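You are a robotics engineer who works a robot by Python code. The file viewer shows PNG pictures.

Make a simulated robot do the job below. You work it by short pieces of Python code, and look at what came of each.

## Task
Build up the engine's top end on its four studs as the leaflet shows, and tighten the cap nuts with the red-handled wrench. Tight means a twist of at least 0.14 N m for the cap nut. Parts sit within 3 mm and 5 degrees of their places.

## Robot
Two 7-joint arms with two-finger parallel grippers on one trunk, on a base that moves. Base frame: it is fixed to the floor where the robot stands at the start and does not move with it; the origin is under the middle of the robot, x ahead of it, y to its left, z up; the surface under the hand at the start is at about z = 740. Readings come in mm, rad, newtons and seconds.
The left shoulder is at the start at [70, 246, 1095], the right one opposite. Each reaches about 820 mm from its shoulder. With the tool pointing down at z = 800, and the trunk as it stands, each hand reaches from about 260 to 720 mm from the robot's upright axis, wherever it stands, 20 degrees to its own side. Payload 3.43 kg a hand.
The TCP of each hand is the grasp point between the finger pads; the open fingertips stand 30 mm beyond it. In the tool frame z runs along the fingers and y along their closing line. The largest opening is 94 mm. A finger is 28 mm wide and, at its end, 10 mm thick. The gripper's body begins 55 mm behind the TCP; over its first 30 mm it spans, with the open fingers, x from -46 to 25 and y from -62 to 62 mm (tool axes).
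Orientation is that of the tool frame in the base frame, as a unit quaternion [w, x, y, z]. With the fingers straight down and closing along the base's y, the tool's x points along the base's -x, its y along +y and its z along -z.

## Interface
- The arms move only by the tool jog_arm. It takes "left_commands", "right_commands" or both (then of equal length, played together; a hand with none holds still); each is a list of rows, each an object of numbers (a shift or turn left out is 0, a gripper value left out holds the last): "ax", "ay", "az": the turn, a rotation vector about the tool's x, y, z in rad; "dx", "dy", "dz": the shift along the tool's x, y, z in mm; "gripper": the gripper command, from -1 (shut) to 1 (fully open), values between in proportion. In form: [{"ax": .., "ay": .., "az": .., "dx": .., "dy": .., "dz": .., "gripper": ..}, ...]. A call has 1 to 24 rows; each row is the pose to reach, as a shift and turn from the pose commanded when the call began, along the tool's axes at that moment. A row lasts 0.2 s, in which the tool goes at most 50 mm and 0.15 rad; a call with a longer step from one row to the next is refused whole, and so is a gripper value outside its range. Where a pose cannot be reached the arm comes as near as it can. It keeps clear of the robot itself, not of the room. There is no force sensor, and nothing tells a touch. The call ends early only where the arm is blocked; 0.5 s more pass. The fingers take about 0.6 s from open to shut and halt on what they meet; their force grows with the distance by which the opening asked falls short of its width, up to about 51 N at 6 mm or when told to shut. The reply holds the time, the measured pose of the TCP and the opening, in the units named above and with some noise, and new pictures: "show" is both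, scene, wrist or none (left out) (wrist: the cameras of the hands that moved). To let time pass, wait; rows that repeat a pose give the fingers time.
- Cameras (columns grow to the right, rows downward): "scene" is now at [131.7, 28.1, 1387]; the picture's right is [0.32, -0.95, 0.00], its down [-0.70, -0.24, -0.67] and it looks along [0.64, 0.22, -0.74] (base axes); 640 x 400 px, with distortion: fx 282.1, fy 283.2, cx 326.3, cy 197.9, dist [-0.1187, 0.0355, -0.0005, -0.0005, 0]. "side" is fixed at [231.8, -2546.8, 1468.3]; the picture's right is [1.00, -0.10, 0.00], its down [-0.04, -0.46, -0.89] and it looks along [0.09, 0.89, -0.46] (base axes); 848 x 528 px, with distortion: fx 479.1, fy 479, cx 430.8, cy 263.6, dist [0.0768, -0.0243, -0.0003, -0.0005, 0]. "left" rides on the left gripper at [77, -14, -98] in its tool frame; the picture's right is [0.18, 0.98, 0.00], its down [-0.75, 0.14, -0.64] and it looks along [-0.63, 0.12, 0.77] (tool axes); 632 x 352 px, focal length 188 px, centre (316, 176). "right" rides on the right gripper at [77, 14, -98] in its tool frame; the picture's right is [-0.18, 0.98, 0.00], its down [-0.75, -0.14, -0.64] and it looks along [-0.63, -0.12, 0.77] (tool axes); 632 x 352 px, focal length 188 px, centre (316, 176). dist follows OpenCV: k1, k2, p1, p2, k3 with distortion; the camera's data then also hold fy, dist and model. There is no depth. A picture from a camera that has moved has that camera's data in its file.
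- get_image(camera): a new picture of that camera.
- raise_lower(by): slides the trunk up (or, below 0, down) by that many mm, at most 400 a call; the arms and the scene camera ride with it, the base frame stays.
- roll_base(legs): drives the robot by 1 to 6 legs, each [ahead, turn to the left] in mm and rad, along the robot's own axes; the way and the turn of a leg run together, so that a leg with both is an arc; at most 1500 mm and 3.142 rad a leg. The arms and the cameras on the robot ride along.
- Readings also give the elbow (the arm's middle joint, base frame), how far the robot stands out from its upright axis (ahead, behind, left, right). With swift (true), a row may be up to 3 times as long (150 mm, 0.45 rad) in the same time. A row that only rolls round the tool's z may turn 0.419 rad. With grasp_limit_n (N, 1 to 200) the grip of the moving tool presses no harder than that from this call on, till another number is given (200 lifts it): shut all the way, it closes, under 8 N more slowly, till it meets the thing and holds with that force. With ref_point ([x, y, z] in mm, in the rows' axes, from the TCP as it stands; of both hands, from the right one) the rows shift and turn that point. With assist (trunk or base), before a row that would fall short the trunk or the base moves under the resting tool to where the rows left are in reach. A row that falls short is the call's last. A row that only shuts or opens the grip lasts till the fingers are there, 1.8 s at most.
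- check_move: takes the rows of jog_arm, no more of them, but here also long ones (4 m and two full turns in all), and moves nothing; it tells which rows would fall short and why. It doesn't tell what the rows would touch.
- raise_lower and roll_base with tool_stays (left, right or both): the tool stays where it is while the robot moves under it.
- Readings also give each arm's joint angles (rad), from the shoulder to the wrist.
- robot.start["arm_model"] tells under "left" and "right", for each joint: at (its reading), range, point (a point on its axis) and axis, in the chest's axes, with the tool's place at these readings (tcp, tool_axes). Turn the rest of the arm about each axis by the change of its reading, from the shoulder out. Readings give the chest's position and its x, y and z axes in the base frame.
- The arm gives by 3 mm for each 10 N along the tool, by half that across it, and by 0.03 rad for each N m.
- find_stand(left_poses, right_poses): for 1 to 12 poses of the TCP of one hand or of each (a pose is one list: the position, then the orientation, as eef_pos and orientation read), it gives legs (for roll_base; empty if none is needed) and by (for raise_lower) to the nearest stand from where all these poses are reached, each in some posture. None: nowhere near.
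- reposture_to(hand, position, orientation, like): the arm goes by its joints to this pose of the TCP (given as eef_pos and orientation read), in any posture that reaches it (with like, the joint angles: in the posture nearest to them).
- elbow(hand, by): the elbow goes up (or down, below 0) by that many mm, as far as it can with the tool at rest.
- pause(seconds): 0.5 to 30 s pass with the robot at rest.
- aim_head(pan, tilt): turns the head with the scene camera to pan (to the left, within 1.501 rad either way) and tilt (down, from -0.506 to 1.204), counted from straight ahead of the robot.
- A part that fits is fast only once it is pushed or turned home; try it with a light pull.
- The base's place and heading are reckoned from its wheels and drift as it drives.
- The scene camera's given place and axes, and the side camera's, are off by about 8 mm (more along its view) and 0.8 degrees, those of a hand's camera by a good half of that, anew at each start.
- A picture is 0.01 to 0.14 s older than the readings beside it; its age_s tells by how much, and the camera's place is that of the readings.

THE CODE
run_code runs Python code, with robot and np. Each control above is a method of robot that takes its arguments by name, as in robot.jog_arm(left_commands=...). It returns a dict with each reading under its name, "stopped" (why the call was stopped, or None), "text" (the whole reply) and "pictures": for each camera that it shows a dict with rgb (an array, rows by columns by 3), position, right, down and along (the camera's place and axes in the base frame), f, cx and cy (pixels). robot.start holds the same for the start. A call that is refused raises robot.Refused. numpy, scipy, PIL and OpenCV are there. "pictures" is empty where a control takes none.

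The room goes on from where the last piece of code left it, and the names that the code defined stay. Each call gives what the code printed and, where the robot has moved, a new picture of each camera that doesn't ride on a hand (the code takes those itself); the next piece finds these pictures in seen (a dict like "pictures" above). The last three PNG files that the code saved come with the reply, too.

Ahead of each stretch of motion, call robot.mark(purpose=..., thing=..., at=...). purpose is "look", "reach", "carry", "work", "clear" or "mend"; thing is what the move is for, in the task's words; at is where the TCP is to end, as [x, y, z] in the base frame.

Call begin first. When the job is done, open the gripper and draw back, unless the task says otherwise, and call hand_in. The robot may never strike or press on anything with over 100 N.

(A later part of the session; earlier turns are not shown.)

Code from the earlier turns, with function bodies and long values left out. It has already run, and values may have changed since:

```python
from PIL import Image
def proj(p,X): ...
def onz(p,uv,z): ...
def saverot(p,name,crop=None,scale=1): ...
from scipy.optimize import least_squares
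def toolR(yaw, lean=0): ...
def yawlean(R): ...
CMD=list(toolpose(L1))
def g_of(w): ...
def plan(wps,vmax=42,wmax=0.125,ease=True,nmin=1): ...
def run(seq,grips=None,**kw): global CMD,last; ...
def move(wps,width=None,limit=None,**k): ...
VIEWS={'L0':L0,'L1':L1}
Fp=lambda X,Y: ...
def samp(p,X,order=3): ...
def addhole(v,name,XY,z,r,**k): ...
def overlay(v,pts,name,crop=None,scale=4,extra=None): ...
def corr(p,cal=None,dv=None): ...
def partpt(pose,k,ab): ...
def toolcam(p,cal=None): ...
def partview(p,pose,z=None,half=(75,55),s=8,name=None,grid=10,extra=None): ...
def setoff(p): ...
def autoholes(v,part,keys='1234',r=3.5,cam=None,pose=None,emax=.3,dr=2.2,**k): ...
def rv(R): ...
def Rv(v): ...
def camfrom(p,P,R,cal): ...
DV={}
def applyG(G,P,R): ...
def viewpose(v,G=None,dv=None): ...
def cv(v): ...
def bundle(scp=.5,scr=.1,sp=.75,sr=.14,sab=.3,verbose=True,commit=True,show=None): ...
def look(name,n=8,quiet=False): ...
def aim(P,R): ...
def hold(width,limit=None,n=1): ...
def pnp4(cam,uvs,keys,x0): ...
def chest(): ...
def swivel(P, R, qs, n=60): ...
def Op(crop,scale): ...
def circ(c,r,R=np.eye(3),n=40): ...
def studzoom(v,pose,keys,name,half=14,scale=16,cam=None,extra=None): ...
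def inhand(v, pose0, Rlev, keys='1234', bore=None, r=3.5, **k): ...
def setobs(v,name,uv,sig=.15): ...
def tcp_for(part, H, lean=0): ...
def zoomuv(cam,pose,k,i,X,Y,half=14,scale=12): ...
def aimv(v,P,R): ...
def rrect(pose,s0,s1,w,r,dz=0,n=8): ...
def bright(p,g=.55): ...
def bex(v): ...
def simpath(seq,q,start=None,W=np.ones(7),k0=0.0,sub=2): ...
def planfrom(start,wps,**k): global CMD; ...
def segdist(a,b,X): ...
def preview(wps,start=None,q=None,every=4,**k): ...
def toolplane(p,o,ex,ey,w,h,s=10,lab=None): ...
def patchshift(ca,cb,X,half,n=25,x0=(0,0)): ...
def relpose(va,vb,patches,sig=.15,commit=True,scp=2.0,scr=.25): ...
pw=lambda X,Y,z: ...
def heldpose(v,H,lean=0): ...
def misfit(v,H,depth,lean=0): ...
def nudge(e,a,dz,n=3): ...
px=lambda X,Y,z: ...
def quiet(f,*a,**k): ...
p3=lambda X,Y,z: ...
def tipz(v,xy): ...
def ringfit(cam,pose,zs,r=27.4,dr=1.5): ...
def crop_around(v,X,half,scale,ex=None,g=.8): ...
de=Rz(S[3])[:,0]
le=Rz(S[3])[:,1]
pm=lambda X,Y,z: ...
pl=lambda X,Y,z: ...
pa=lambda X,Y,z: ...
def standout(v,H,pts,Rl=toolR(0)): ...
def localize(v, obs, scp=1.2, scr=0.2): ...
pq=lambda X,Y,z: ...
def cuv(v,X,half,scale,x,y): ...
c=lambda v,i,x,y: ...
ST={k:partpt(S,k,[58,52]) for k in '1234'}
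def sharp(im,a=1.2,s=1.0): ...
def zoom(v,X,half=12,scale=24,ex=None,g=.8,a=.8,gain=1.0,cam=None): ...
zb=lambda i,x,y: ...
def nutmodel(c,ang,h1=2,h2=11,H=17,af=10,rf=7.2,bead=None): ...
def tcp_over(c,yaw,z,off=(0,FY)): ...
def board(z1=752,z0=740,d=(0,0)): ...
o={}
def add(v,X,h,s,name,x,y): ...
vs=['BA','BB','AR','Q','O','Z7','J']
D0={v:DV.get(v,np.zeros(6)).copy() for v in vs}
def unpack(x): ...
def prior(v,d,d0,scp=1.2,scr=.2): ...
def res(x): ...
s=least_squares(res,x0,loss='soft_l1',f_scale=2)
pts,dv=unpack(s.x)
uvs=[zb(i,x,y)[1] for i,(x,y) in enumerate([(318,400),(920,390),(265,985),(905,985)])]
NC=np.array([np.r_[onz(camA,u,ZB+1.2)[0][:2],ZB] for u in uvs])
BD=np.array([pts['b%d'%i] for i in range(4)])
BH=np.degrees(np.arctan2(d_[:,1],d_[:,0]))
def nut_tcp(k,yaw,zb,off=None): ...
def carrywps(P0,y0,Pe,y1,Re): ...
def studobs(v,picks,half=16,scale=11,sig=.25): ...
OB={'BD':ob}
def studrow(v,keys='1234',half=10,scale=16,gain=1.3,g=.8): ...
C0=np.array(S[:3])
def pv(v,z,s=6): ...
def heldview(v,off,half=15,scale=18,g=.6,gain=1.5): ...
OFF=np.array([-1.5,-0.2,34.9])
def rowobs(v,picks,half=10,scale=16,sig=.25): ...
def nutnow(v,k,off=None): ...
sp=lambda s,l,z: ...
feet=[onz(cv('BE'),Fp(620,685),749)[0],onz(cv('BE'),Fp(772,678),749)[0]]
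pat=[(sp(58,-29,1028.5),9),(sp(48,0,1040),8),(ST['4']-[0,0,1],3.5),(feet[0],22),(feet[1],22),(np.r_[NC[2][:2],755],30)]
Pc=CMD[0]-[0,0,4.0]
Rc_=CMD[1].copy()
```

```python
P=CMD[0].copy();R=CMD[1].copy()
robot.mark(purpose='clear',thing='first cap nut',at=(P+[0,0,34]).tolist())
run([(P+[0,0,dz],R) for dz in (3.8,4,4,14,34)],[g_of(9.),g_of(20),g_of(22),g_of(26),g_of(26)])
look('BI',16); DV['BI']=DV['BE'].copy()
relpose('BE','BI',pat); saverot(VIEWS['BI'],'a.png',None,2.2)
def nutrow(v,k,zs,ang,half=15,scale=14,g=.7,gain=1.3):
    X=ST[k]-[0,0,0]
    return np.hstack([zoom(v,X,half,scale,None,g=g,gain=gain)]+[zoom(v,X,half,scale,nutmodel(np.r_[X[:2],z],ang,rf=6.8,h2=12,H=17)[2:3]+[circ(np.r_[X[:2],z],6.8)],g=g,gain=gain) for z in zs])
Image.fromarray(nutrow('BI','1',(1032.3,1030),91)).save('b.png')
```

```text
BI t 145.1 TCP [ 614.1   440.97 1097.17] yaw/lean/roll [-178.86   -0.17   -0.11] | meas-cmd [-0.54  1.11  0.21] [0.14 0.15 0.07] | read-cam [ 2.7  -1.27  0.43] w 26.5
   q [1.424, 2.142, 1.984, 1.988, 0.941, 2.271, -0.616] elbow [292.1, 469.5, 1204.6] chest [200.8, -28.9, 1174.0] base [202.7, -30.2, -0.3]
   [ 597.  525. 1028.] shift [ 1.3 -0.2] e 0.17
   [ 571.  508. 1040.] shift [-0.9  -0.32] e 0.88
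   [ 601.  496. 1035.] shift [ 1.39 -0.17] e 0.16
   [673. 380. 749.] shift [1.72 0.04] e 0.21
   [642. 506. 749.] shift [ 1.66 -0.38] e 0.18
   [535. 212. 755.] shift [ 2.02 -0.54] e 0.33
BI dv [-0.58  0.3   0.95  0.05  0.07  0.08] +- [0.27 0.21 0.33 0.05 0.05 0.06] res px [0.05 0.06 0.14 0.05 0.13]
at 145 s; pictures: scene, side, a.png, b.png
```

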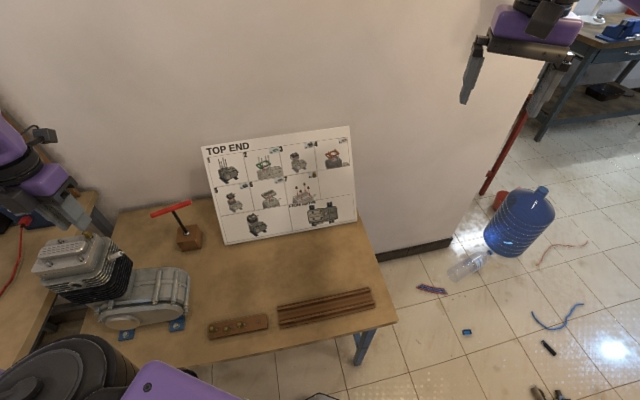

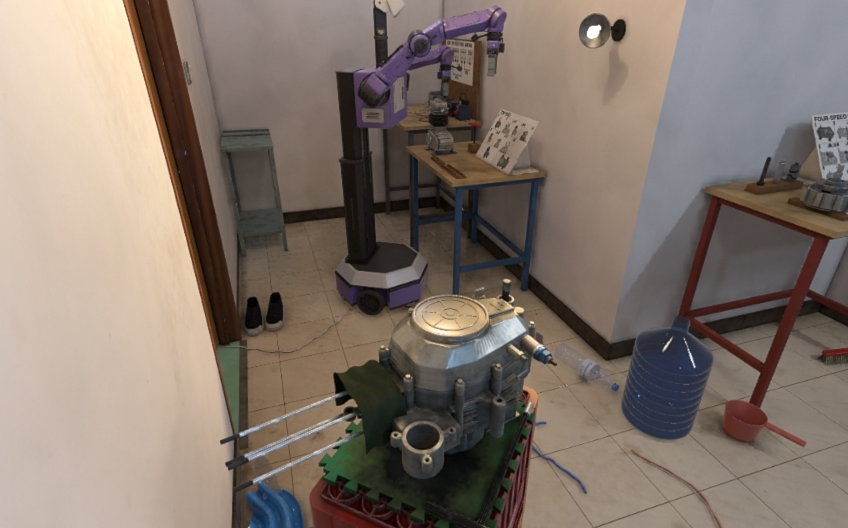

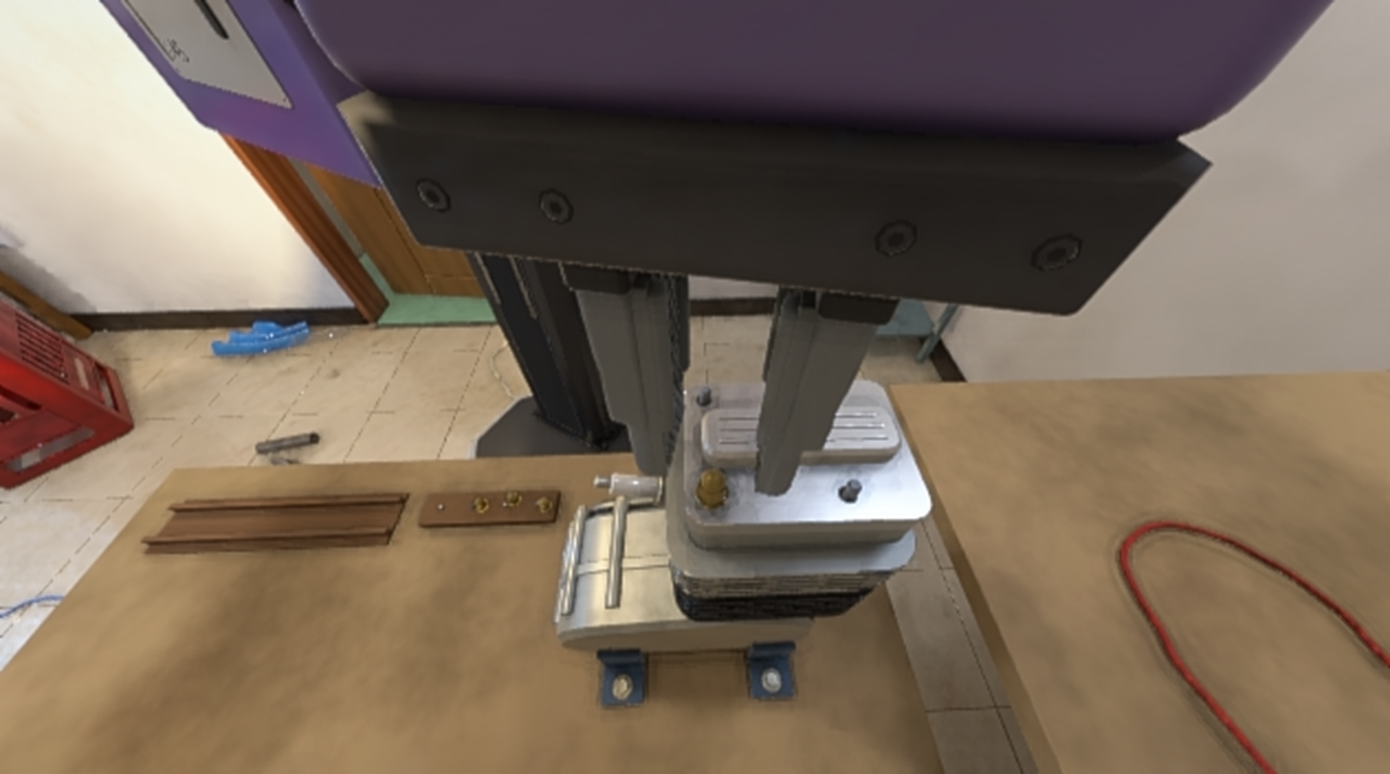

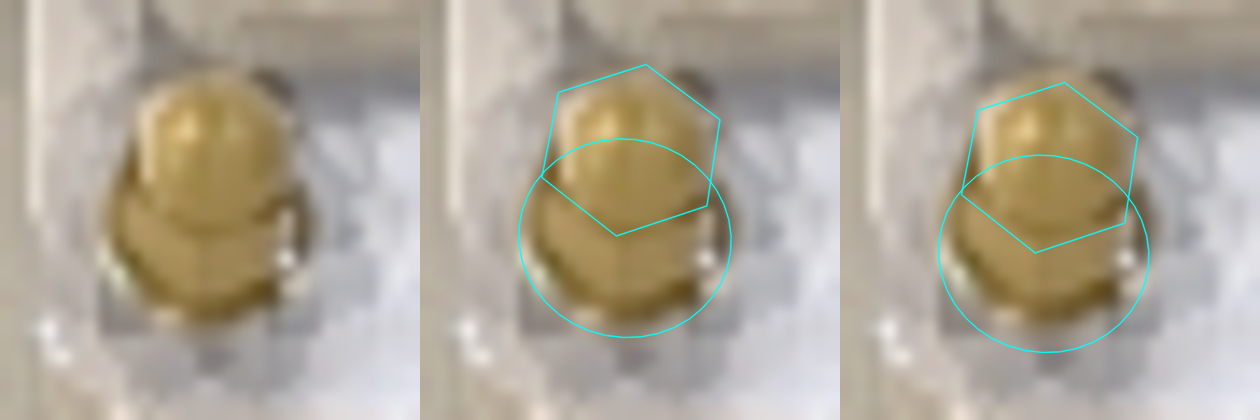

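```python
NUTZ={'1':1032.3}; NUTANG={'1':91.}
def downwps(Pg,y0,y1,Rg):
    f=lambda t:toolR(y0+(y1-y0)*t)
    return [(np.array([630,375,1096]),f(.2)),(np.array([655,262,1005]),f(.6)),(Pg+[42,2,95],f(.92)),(Pg+[4,0,40],Rg),(Pg,Rg)]
Pg,Rg=aim(*tcp_over(NC[1],197.5,787.6,(-4,-.2)))
wps=downwps(Pg,181,197.5,Rg)
e,q=preview(wps,every=3)
Image.fromarray(np.hstack([zoom('BI',BD[0],15,14,[circ(BD[0],2.3)]),zoom('BI',NC[1],15,14,[circ(NC[1],6.8),circ(BD[1],2.3)])])).save('b.png')
```

```text
rows 13 min arm-axis to studs 96 min margin 0.03 max err 0.0 max dq 0.19
    2 [ 638.  345. 1087.] [ 1.5   1.97  1.94  2.14  0.93  2.29 -0.22] [ 341.  476. 1191.] 211
    5 [ 655.  257. 1000.] [1.54 1.78 1.65 2.26 0.97 1.96 0.33] [ 396.  471. 1177.] 158
    8 [608. 189. 908.] [1.43 1.66 1.43 2.42 0.87 1.64 0.85] [ 428.  463. 1169.] 129
    11 [552. 181. 807.] [1.23 1.58 1.19 2.43 0.62 1.32 1.22] [ 444.  457. 1156.] 104
    12 [551. 181. 788.] [1.2  1.54 1.17 2.39 0.59 1.27 1.26] [ 453.  453. 1150.] 96
at 145 s; pictures: b.png
```

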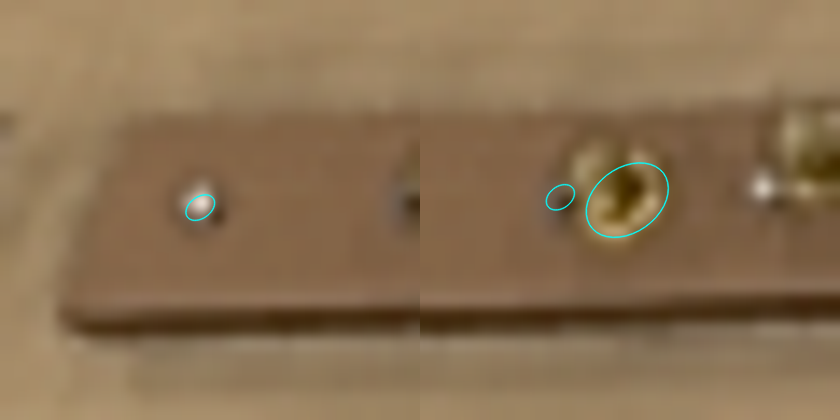

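```python
robot.mark(purpose='reach',thing='second cap nut',at=np.round(Pg).tolist())
seq=plan(wps[:-1]+[(Pg+[0,0,14],Rg),(Pg,Rg)]); 
seq=seq[:-1]+[((seq[-2][0]+Pg)/2,Rg),(Pg,Rg)]
run(seq,[g_of(26)]*len(seq))
look('BJ',16); saverot(VIEWS['BJ'],'a.png',None,2.2)
def pickview(v,i,half=20,scale=14):
    ex=nutmodel(NC[i],BH[i],rf=6.8,h2=12)[2:3]+[circ(NC[i],6.8)]+[circ(b,2.3) for b in BD]
    return np.hstack([zoom(v,NC[i]+[0,0,7],half,scale,None,g=.7,gain=1.4),zoom(v,NC[i]+[0,0,7],half,scale,ex,g=.7,gain=1.4)])
Image.fromarray(pickview('BJ',1)).save('b.png')
```

```text
BJ t 148.3 TCP [551.72 183.3  785.83] yaw/lean/roll [-162.72   -0.12    0.01] | meas-cmd [ 0.96  1.87 -2.06] [ 0.01  0.16 -0.23] | read-cam [-0.42 -0.3   0.97] w 26.5
   q [1.236, 1.543, 1.133, 2.382, 0.6, 1.265, 1.25] elbow [451.6, 450.8, 1151.5] chest [201.0, -29.0, 1174.4] base [202.7, -30.2, -0.3]
at 148 s; pictures: scene, side, a.png, b.png
```

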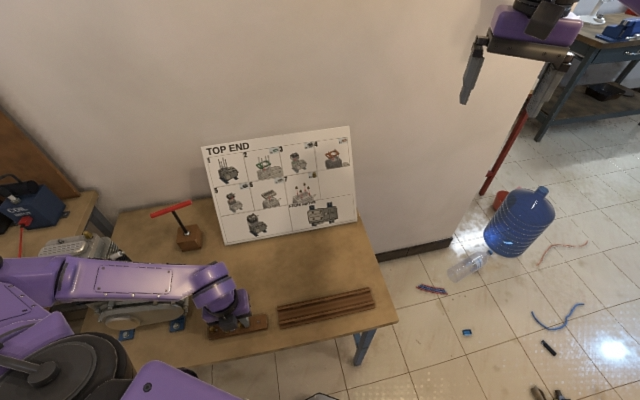

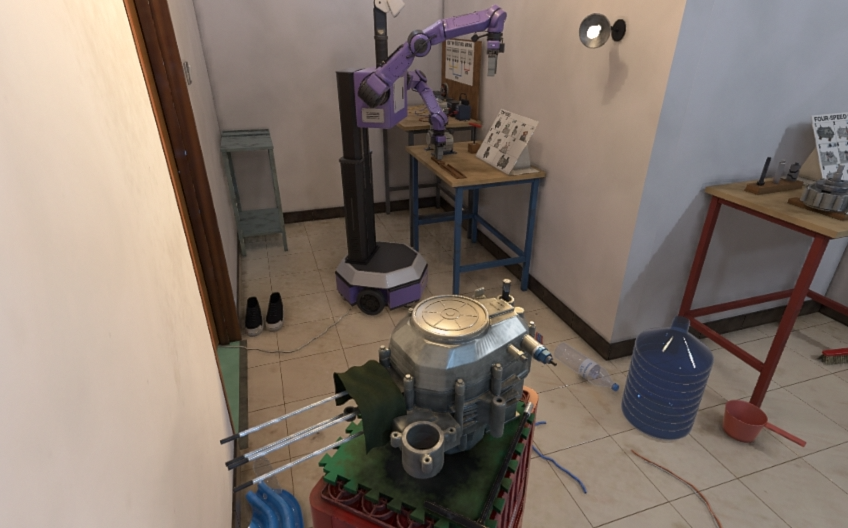

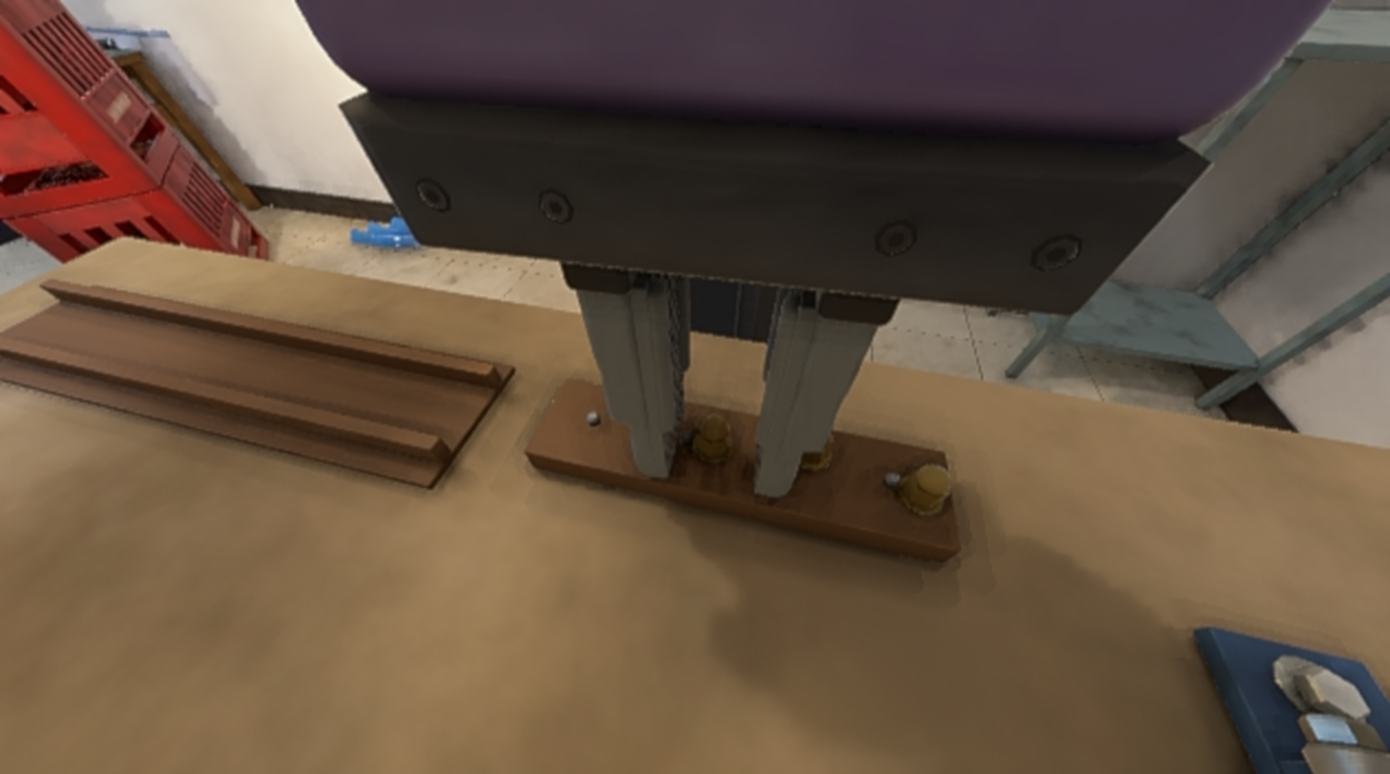

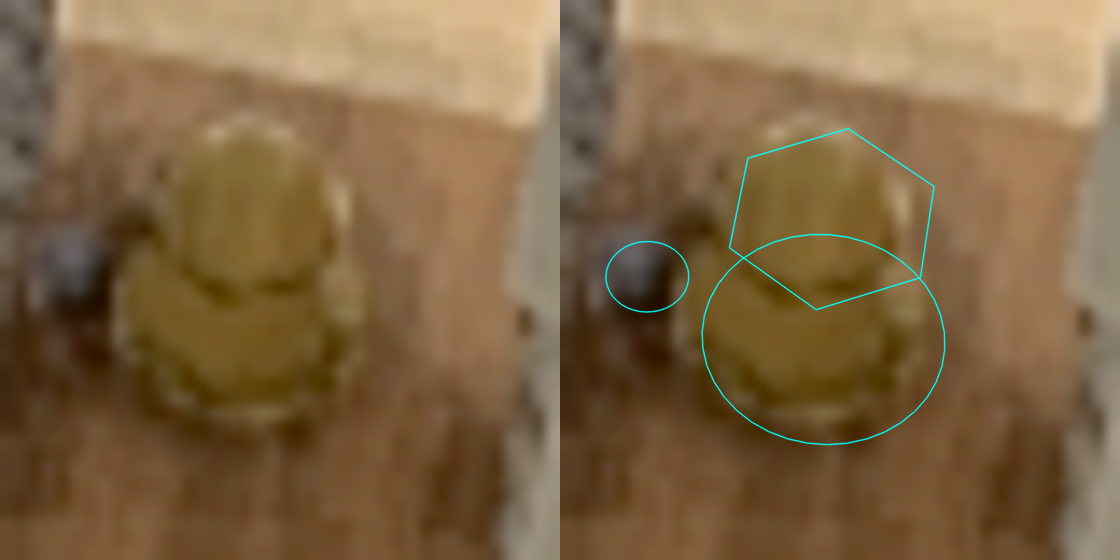

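```python
keys=['b0','b3','c1t','c2t','c3t']
Image.fromarray(np.hstack([zoom('BJ',pts[k],12,12,[circ(pts[k],.3)],g=.7,gain=1.4) for k in keys])).save('a.png')
Image.fromarray(np.hstack([pickview('BJ',2,16,10),pickview('BJ',3,16,10)])).save('b.png')
```

```text
at 148 s; pictures: a.png, b.png
```

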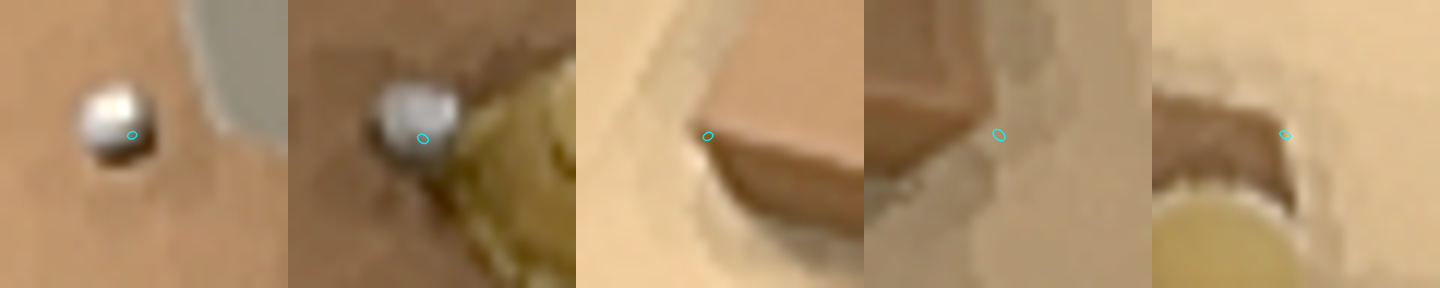

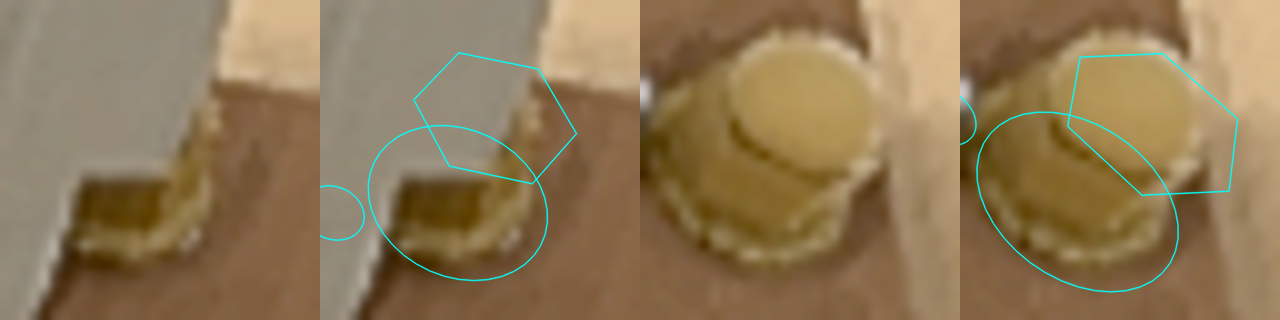

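```python
for k,xy in zip(keys,[(117,124),(415,125),(690,124),(997,118),(1282,113)]): add('BJ',pts[k],12,12,k,*xy)
add('BJ',NC[1]+[0,0,7],20,14,'b1',78,272)
fl1=cuv('BJ',NC[1]+[0,0,7],20,14,239,320); fl3=cuv('BJ',NC[3]+[0,0,7],16,10,748,180)
xs=s.x.copy()
def boardfit(v):
    global vs,xs,pts,dv
    if v not in vs: vs=vs+[v]; D0[v]=np.zeros(6); xs=np.r_[xs,np.zeros(6)+1e-3]
    s=least_squares(res,xs,loss='soft_l1',f_scale=2); xs=s.x; sd=np.sqrt(np.diag(np.linalg.inv(s.jac.T@s.jac)))
    pts,dv=unpack(s.x); print(s.x[:7],sd[:7]); print({k:dv[k] for k in dv if k[0]=='B'}); print('max res',np.abs(s.fun[:2*sum(len(a) for a in o.values())]).max()*.3)
    for k in dv:
        if k[0]=='B': DV[k]=dv[k].copy()
boardfit('BJ')
ZB=xs[5]+10; BD=np.array([pts['b%d'%i] for i in range(4)])
NC=np.array([np.r_[onz(cv('BA'),u,ZB+1.2)[0][:2],ZB] for u in uvs]); print(NC)
print(onz(cv('BJ'),[fl1,fl3],ZB))
P,R=viewpose('BJ'); print('nut in tool',R.T@(onz(cv('BJ'),fl1,ZB)[0]-P))
P,R=viewpose('BB'); print('first nut depth was',P[2]-ZB)
```

```text
[546.98 187.48 104.   143.53  34.92 742.37 755.43] [0.36 0.36 0.1  0.48 0.19 0.45 0.43]
{'BA': array([-0.53,  1.37,  2.13, -0.  ,  0.05, -0.07]), 'BB': array([ 0.05,  1.38,  0.42, -0.03,  0.04, -0.2 ]), 'BJ': array([ 0.03,  1.09, -0.91, -0.09,  0.14, -0.14])}
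max res 0.7086097030932593
[[556.83 127.05 752.37]
 [548.06 180.1  752.37]
 [535.05 212.35 752.37]
 [534.33 248.24 752.37]]
[[548.32 179.64 752.37]
 [534.03 248.05 752.37]]
nut in tool [-4.12  1.21 34.33]
first nut depth was 34.84169819437193
at 148 s; pictures: none, as the robot has not moved
```

```python
c1=np.r_[(NC[1][:2]+onz(cv('BJ'),fl1,ZB)[0][:2])/2,ZB]
Pg,Rg=aimv('BJ',*tcp_over(c1,197.5,ZB+35.1,(-4,-.2))); print(Pg-CMD[0])
run([(Pg,Rg),(Pg,Rg)],[g_of(20),-1],grasp_limit_n=10)
look('BK',16); DV['BK']=DV['BJ'].copy()
patB=[(BD[0],6),(pts['c1t'],7),(pts['c2t'],7),(NC[3]+[0,0,6],9),(onz(cv('BJ'),Fp(435,470),744)[0],14),(onz(cv('BJ'),Fp(1215,650),746)[0],10),(onz(cv('BJ'),Fp(500,375),748)[0],10)]
relpose('BJ','BK',patB)
P,R=viewpose('BK'); OFF=R.T@(c1-P); print(OFF); OFF[1]=-.2
Image.fromarray(np.hstack([heldview('BG',np.array([-1.5,-.2,34.9]),18,14),heldview('BK',OFF,18,14)])).save('b.png')
```

```text
[ 0.09 -1.19  0.79]
BK t 150.0 TCP [551.35 182.64 786.86] yaw/lean/roll [-162.33    0.11    0.19] | meas-cmd [ 0.51  2.4  -1.82] [-0.18  0.03  0.02] | read-cam [ 2.05 -0.84  0.74] w 9.5
   q [1.237, 1.541, 1.133, 2.386, 0.593, 1.267, 1.265] elbow [452.3, 451.7, 1150.3] chest [200.9, -29.0, 1174.4] base [202.7, -30.2, -0.3]
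   [560. 137. 755.] shift [-0.76  0.15] e 0.21
   [581. 122. 752.] shift [-0.74  0.05] e 0.10
   [547. 261. 752.] shift [-0.22  0.35] e 0.08
   [534. 248. 758.] shift [-0.27  0.41] e 0.26
   [600.  93. 744.] shift [-1.04 -0.01] e 0.11
   [539. 327. 746.] shift [0.2  0.56] e 0.11
   [556.  84. 748.] shift [-0.97  0.11] e 0.13
BK dv [ 0.43  0.94 -1.04 -0.17  0.04  0.19] +- [0.08 0.09 0.07 0.05 0.09 0.03] res px [0.05 0.07 0.08 0.06 0.09 0.1  0.11]
[-4.38 -0.55 34.96]
at 150 s; pictures: scene, side, b.png
```

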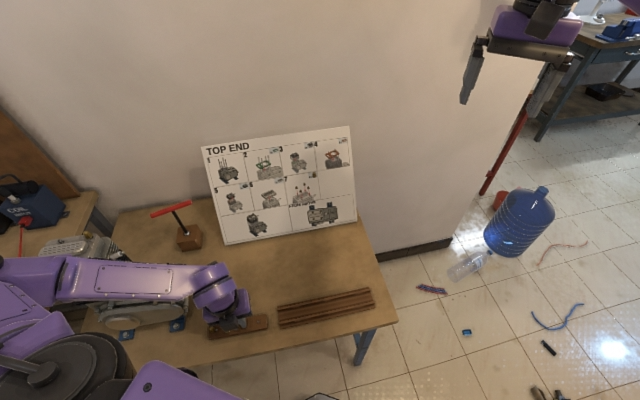

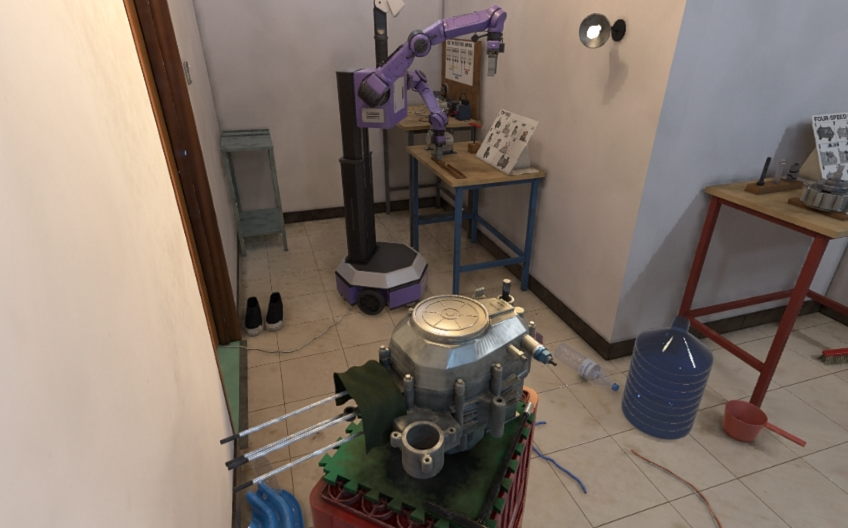

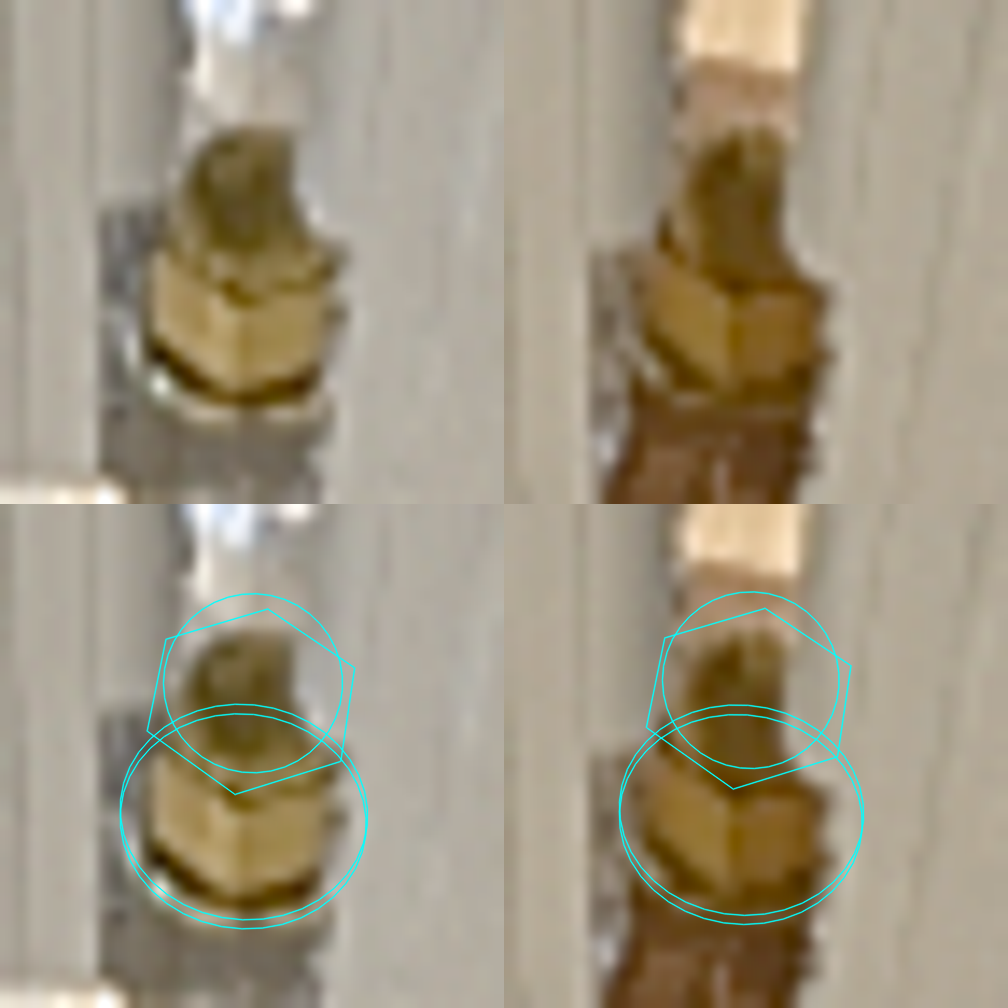

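```python
def upwps(y0,y1,Pe,Re,via):
    P0=CMD[0].copy(); f=lambda t:toolR(y0+(y1-y0)*t)
    return [(P0+[0,0,25],CMD[1].copy()),(P0+[45,2,100],f(.15)),(np.array([655,265,1005]),f(.5))]+[(np.array(v,float),f(.8+.15*i/len(via))) for i,v in enumerate(via)]+[(Pe+[0,0,9],Re),(Pe,Re)]
Pt,Rt=nut_tcp('4',194,1053.5); Pe,Re=aim(Pt-[.3,.2,.6],Rt)
wps=upwps(197.5,194,Pe,Re,[(645,385,1100),(628,455,1104)])
e,q=preview(wps,every=3)
robot.mark(purpose='carry',thing='second cap nut',at=np.round(nut_tcp('4',194,1032.3)[0]).tolist())
move(wps)
look('BL',16); saverot(VIEWS['BL'],'a.png',None,2.2)
DV['BL']=np.array([.3,.2,.6,0,0,0])
Image.fromarray(studrow('BL')).save('b.png')
```

```text
rows 15 min arm-axis to studs 106 min margin 0.03 max err 0.0 max dq 0.17
    2 [589. 182. 879.] [1.41 1.65 1.32 2.45 0.8  1.55 0.99] [ 432.  462. 1166.] 122
    5 [646. 231. 971.] [1.56 1.74 1.53 2.31 0.95 1.86 0.56] [ 408.  469. 1173.] 146
    8 [ 653.  315. 1058.] [1.59 1.88 1.78 2.17 0.92 2.21 0.09] [ 366.  476. 1179.] 186
    11 [ 639.  418. 1103.] [ 1.5   2.03  1.97  1.97  0.85  2.36 -0.36] [ 323.  476. 1193.] 220
    14 [ 603.  497. 1088.] [ 1.49  2.18  1.9   1.87  0.87  2.27 -0.57] [ 279.  469. 1196.] 223
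BL t 153.6 TCP [ 605.32  495.27 1088.12] yaw/lean/roll [-166.15   -0.15    0.24] | meas-cmd [ 1.89 -1.9   0.24] [-0.21  0.13 -0.17] | read-cam [ 2.08 -0.77 -0.92] w 9.5
   q [1.431, 2.187, 1.927, 1.861, 0.934, 2.224, -0.545] elbow [280.0, 470.4, 1205.4] chest [201.9, -29.9, 1174.1] base [202.7, -30.2, -0.3]
at 154 s; pictures: scene, side, a.png, b.png
```

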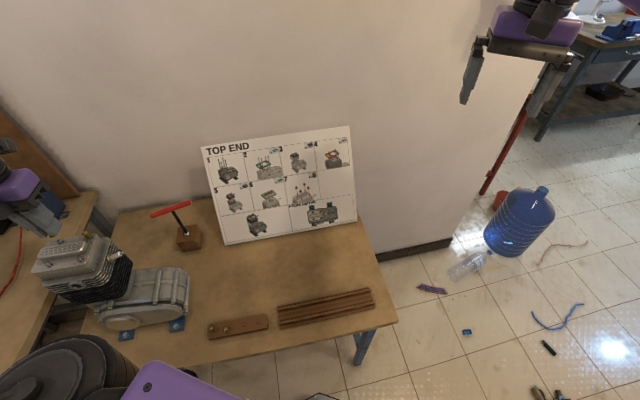

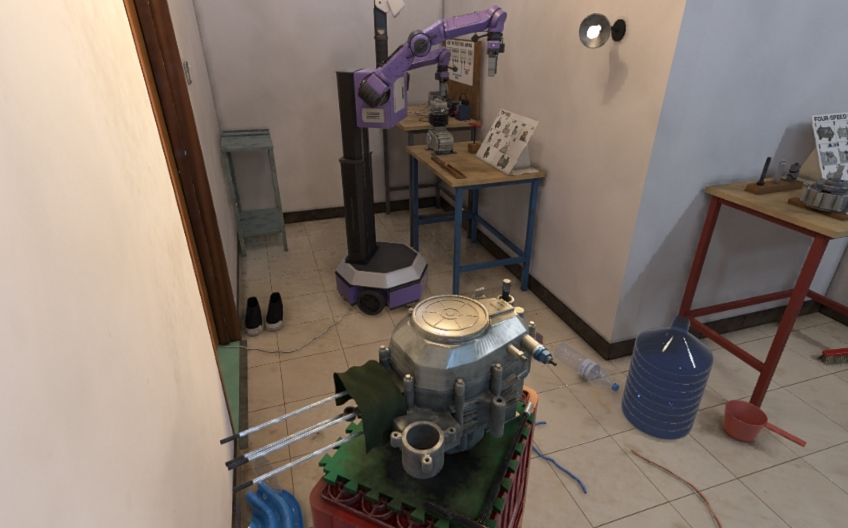

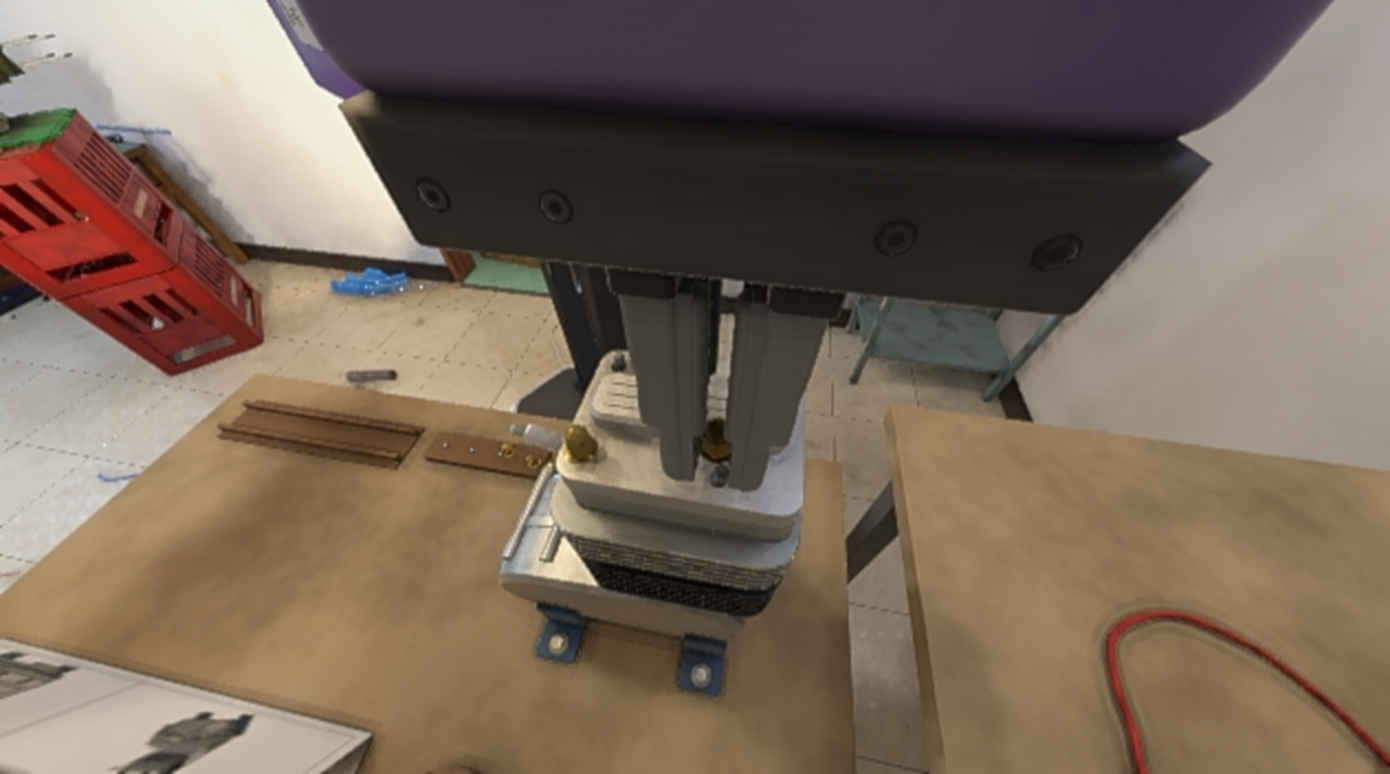

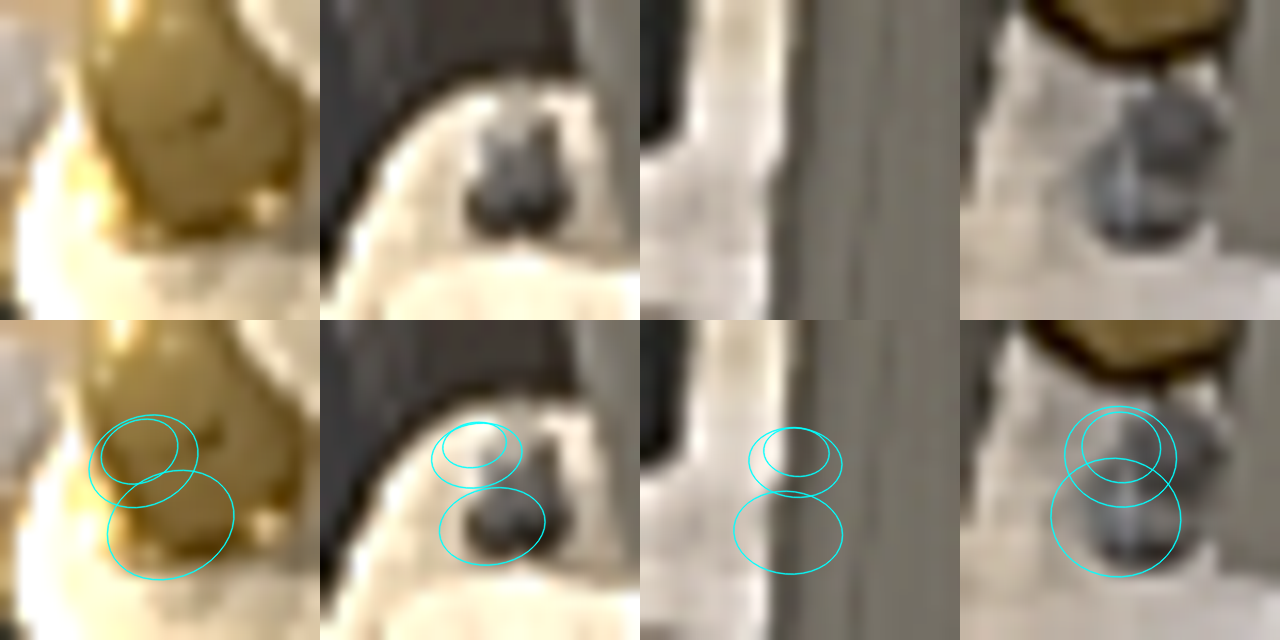

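```python
def patchobs(va,vb,patches,sig=.2,emax=.5):
    ca=cv(va); cb=cv(vb); samp(ca,np.zeros((1,3))+900); samp(cb,np.zeros((1,3))+900); out=[]
    for X,half in patches:
        d,e=patchshift(ca,cb,np.array(X),half); print('  ',np.round(X),'shift',d,'e %.2f'%e)
        if e<emax: out.append((np.array(X),proj(cb,X+np.r_[d,0])[0],sig))
    return out
ob=rowobs('BL',{'2':(517,118),'4':(1168,125)}); localize('BL',ob,scp=2)
ob2=patchobs('BI','BL',[(feet[0],18),(feet[1],18),(BD[0],10),(ST['1']+[0,0,4],6)],.3)
OB['BL']=ob+ob2; localize('BL',ob+ob2,scp=2); nutnow('BL','4')
Image.fromarray(studrow('BL','24')).save('a.png')
Image.fromarray(np.hstack([heldview('BE',np.array([-1.5,-.2,34.9]),18,14),heldview('BL',OFF,18,14)])).save('b.png')
```

```text
BL dv [ 1.58 -1.85  0.29 -0.29  0.01 -0.  ] res px [[0.19, -0.29], [-0.14, 0.28]]
   [673. 380. 749.] shift [-0.15 -0.05] e 0.29
   [642. 506. 749.] shift [-0.66 -0.1 ] e 0.26
   [560. 137. 755.] shift [ 1.44 -0.47] e 0.31
   [ 615.  439. 1040.] shift [-1.74 -2.32] e 0.98
BL dv [ 1.67 -1.85  0.41 -0.26 -0.01 -0.1 ] res px [[0.26, -0.3], [-0.14, 0.34], [0.04, -0.06], [0.11, -0.25], [-0.36, 0.31]]
BL nut bottom - stud tip [ 1.38 -2.2  17.08] tilt [ 0.01 -0.26]
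at 154 s; pictures: a.png, b.png
```

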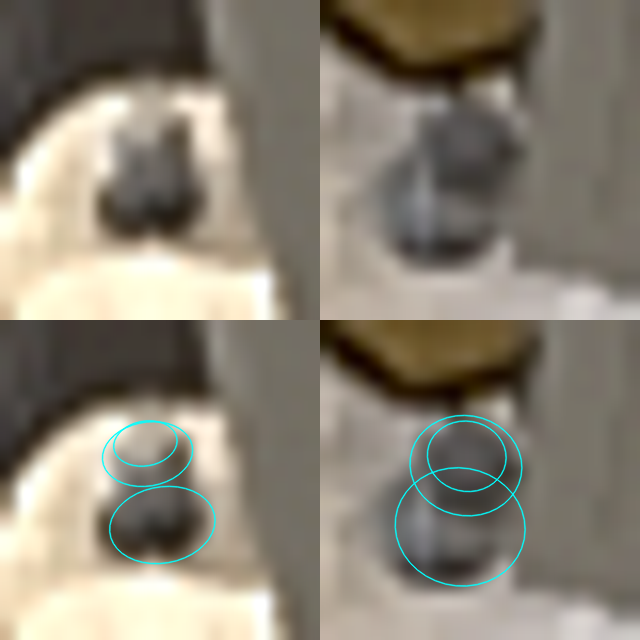

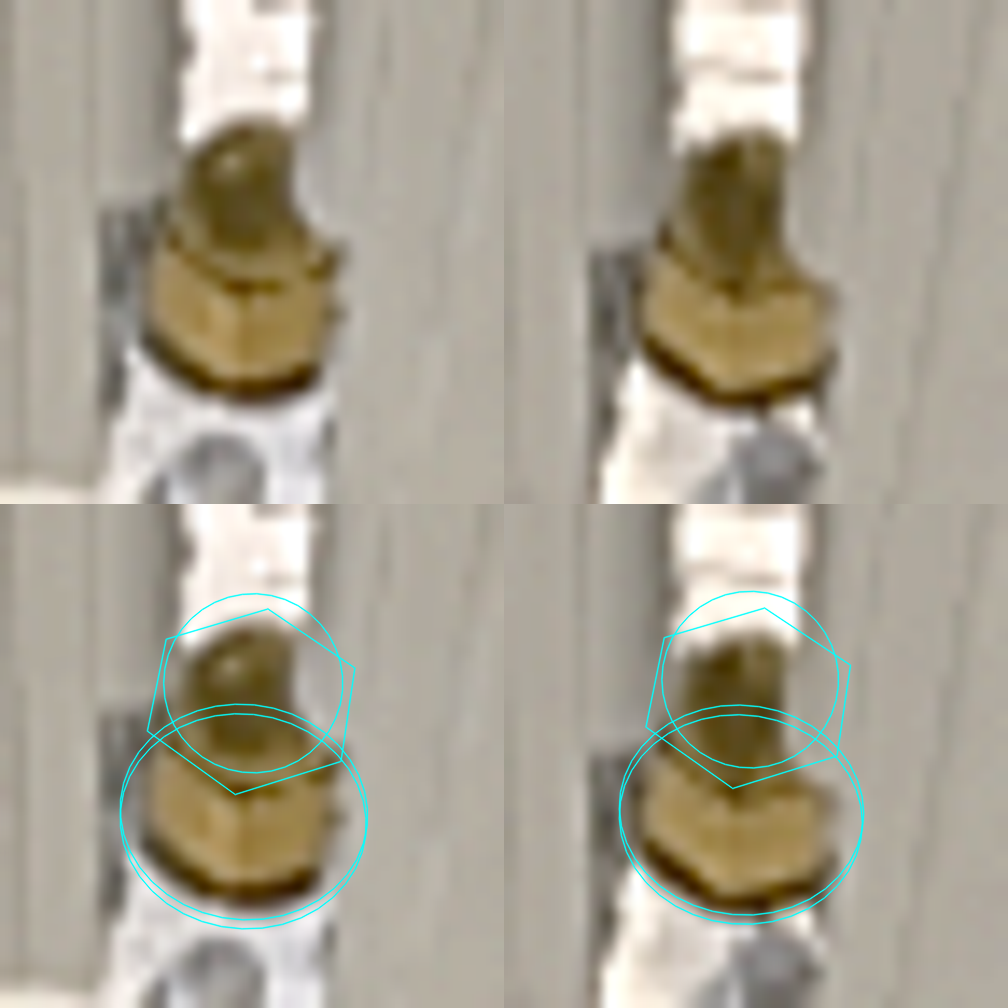

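```python
OFF[0]=-4.0
Pc,Rc_=aimv('BL',*nut_tcp('4',194,1037.6))
move([(Pc+[0,0,6],Rc_),(Pc,Rc_)],vmax=9)
look('BM',16); DV['BM']=DV['BL'].copy()
pat4=[(sp(58,-29,1028.5),8),(sp(-33,-30,1028.5),5),(ST['1']+[0,0,5],6),(ST['2']-[0,0,1],3.5),(feet[0],20),(feet[1],20),(BD[0],12)]
relpose('BL','BM',pat4); nutnow('BM','4')
saverot(VIEWS['BM'],'a.png',(200,40,420,220),5)
```

```text
BM t 154.7 TCP [ 601.29  498.64 1070.26] yaw/lean/roll [-166.18    0.1    -0.31] | meas-cmd [-0.41 -0.48 -1.91] [ 0.12  0.02 -0.29] | read-cam [ 2.31 -0.24  1.84] w 9.5
   q [1.463, 2.203, 1.868, 1.881, 0.93, 2.178, -0.522] elbow [275.1, 468.8, 1198.8] chest [201.4, -29.7, 1174.1] base [202.7, -30.2, -0.3]
   [ 597.  525. 1028.] shift [ 2.08 -1.05] e 0.49
   [ 620.  437. 1028.] shift [ 1.87 -1.6 ] e 0.25
   [ 615.  439. 1041.] shift [ 2.19 -0.91] e 0.31
   [ 564.  427. 1035.] shift [ 1.89 -1.63] e 0.34
   [673. 380. 749.] shift [ 2.57 -2.82] e 0.17
   [642. 506. 749.] shift [ 1.98 -2.55] e 0.18
   [560. 137. 755.] shift [ 1.09 -4.29] e 0.30
BM dv [-0.5  -0.96  0.24  0.02 -0.01 -0.1 ] +- [0.14 0.11 0.19 0.04 0.04 0.05] res px [0.1  0.23 0.48 0.24 0.27 0.12 0.23]
BM nut bottom - stud tip [-2.17  1.06  1.2 ] tilt [0.   0.28]
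at 155 s; pictures: scene, side, a.png
```

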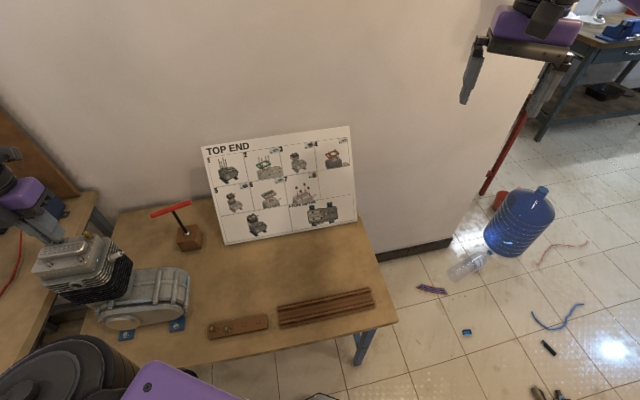

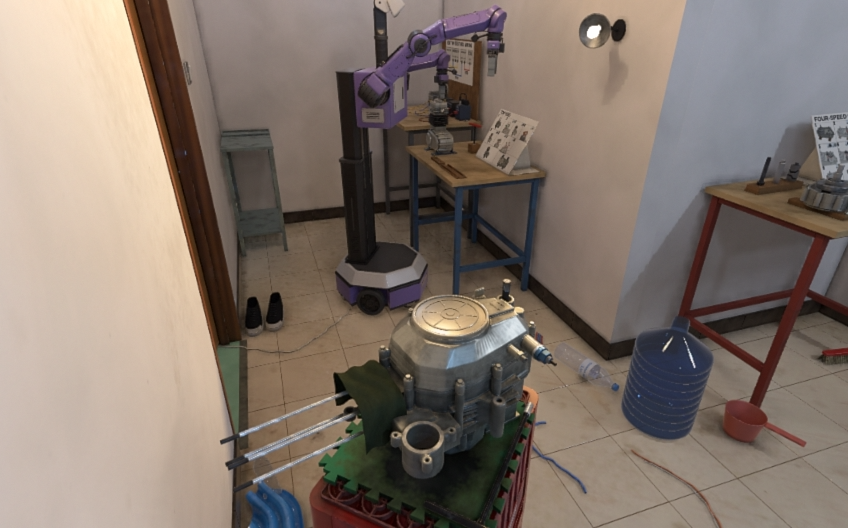

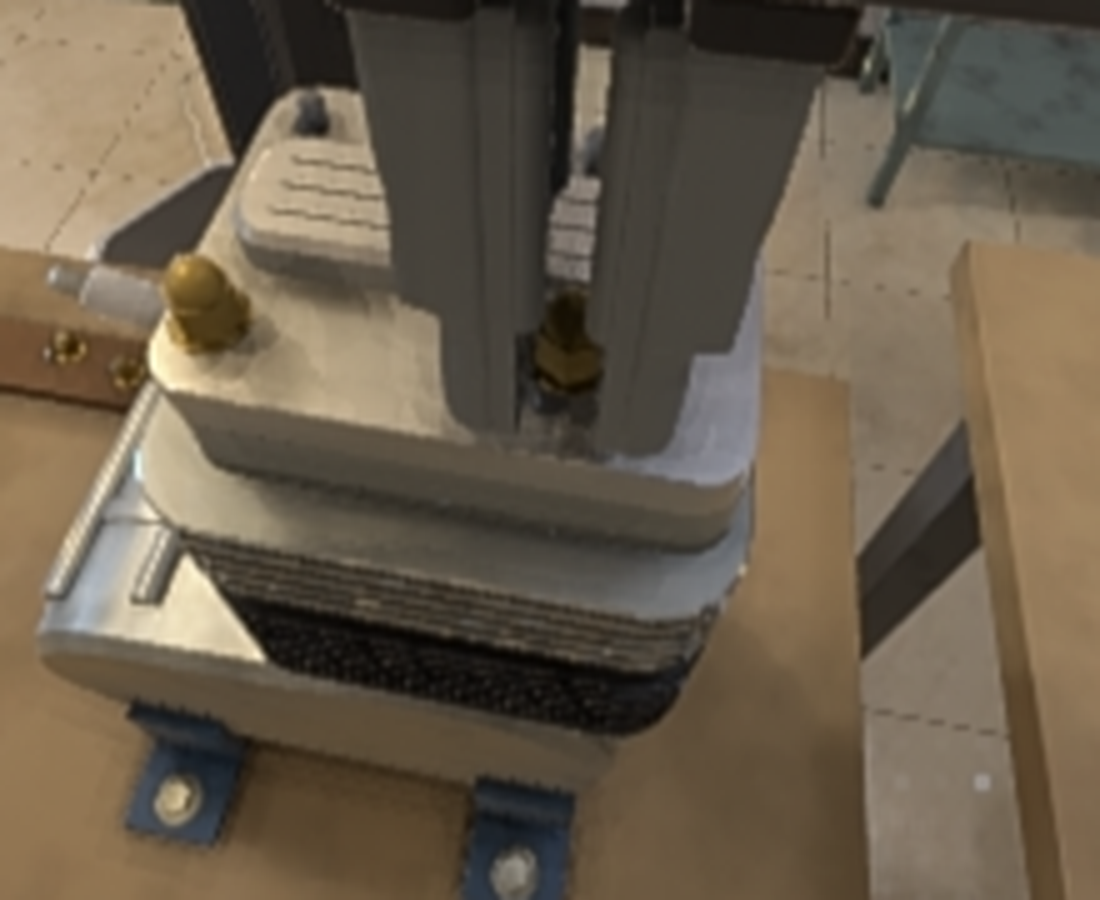

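```python
Pc,Rc_=aimv('BM',*nut_tcp('4',194,1036.9)); print(Pc-CMD[0])
run([(Pc+[0,0,1.5],Rc_),(Pc,Rc_)])
look('BN',16); DV['BN']=DV['BM'].copy()
relpose('BM','BN',pat4); nutnow('BN','4')
```

```text
[ 2.17 -0.89 -0.53]
BN t 155.6 TCP [ 603.63  497.54 1068.8 ] yaw/lean/roll [-166.23    0.14   -0.32] | meas-cmd [-0.24 -0.69 -2.84] [ 0.42 -0.03 -0.35] | read-cam [1.37 0.36 2.6 ] w 9.5
   q [1.463, 2.197, 1.866, 1.881, 0.929, 2.176, -0.517] elbow [277.0, 468.2, 1197.3] chest [201.9, -29.3, 1174.3] base [202.7, -30.2, -0.3]
   [ 597.  525. 1028.] shift [ 0.23 -0.41] e 0.34
   [ 620.  437. 1028.] shift [ 0.01 -0.74] e 0.12
   [ 615.  439. 1041.] shift [-0.1  -0.61] e 0.34
   [ 564.  427. 1035.] shift [-0.07 -0.44] e 0.17
   [673. 380. 749.] shift [ 0.08 -2.04] e 0.11
   [642. 506. 749.] shift [ 0.04 -1.62] e 0.18
   [560. 137. 755.] shift [ 0.71 -4.98] e 0.72
BN dv [-0.65 -0.74  0.17  0.28 -0.02 -0.08] +- [0.13 0.11 0.18 0.04 0.04 0.06] res px [0.04 0.12 0.07 0.19 0.06 0.08]
BN nut bottom - stud tip [-0.15  0.38  0.59] tilt [0.   0.26]
at 156 s; pictures: scene, side
```

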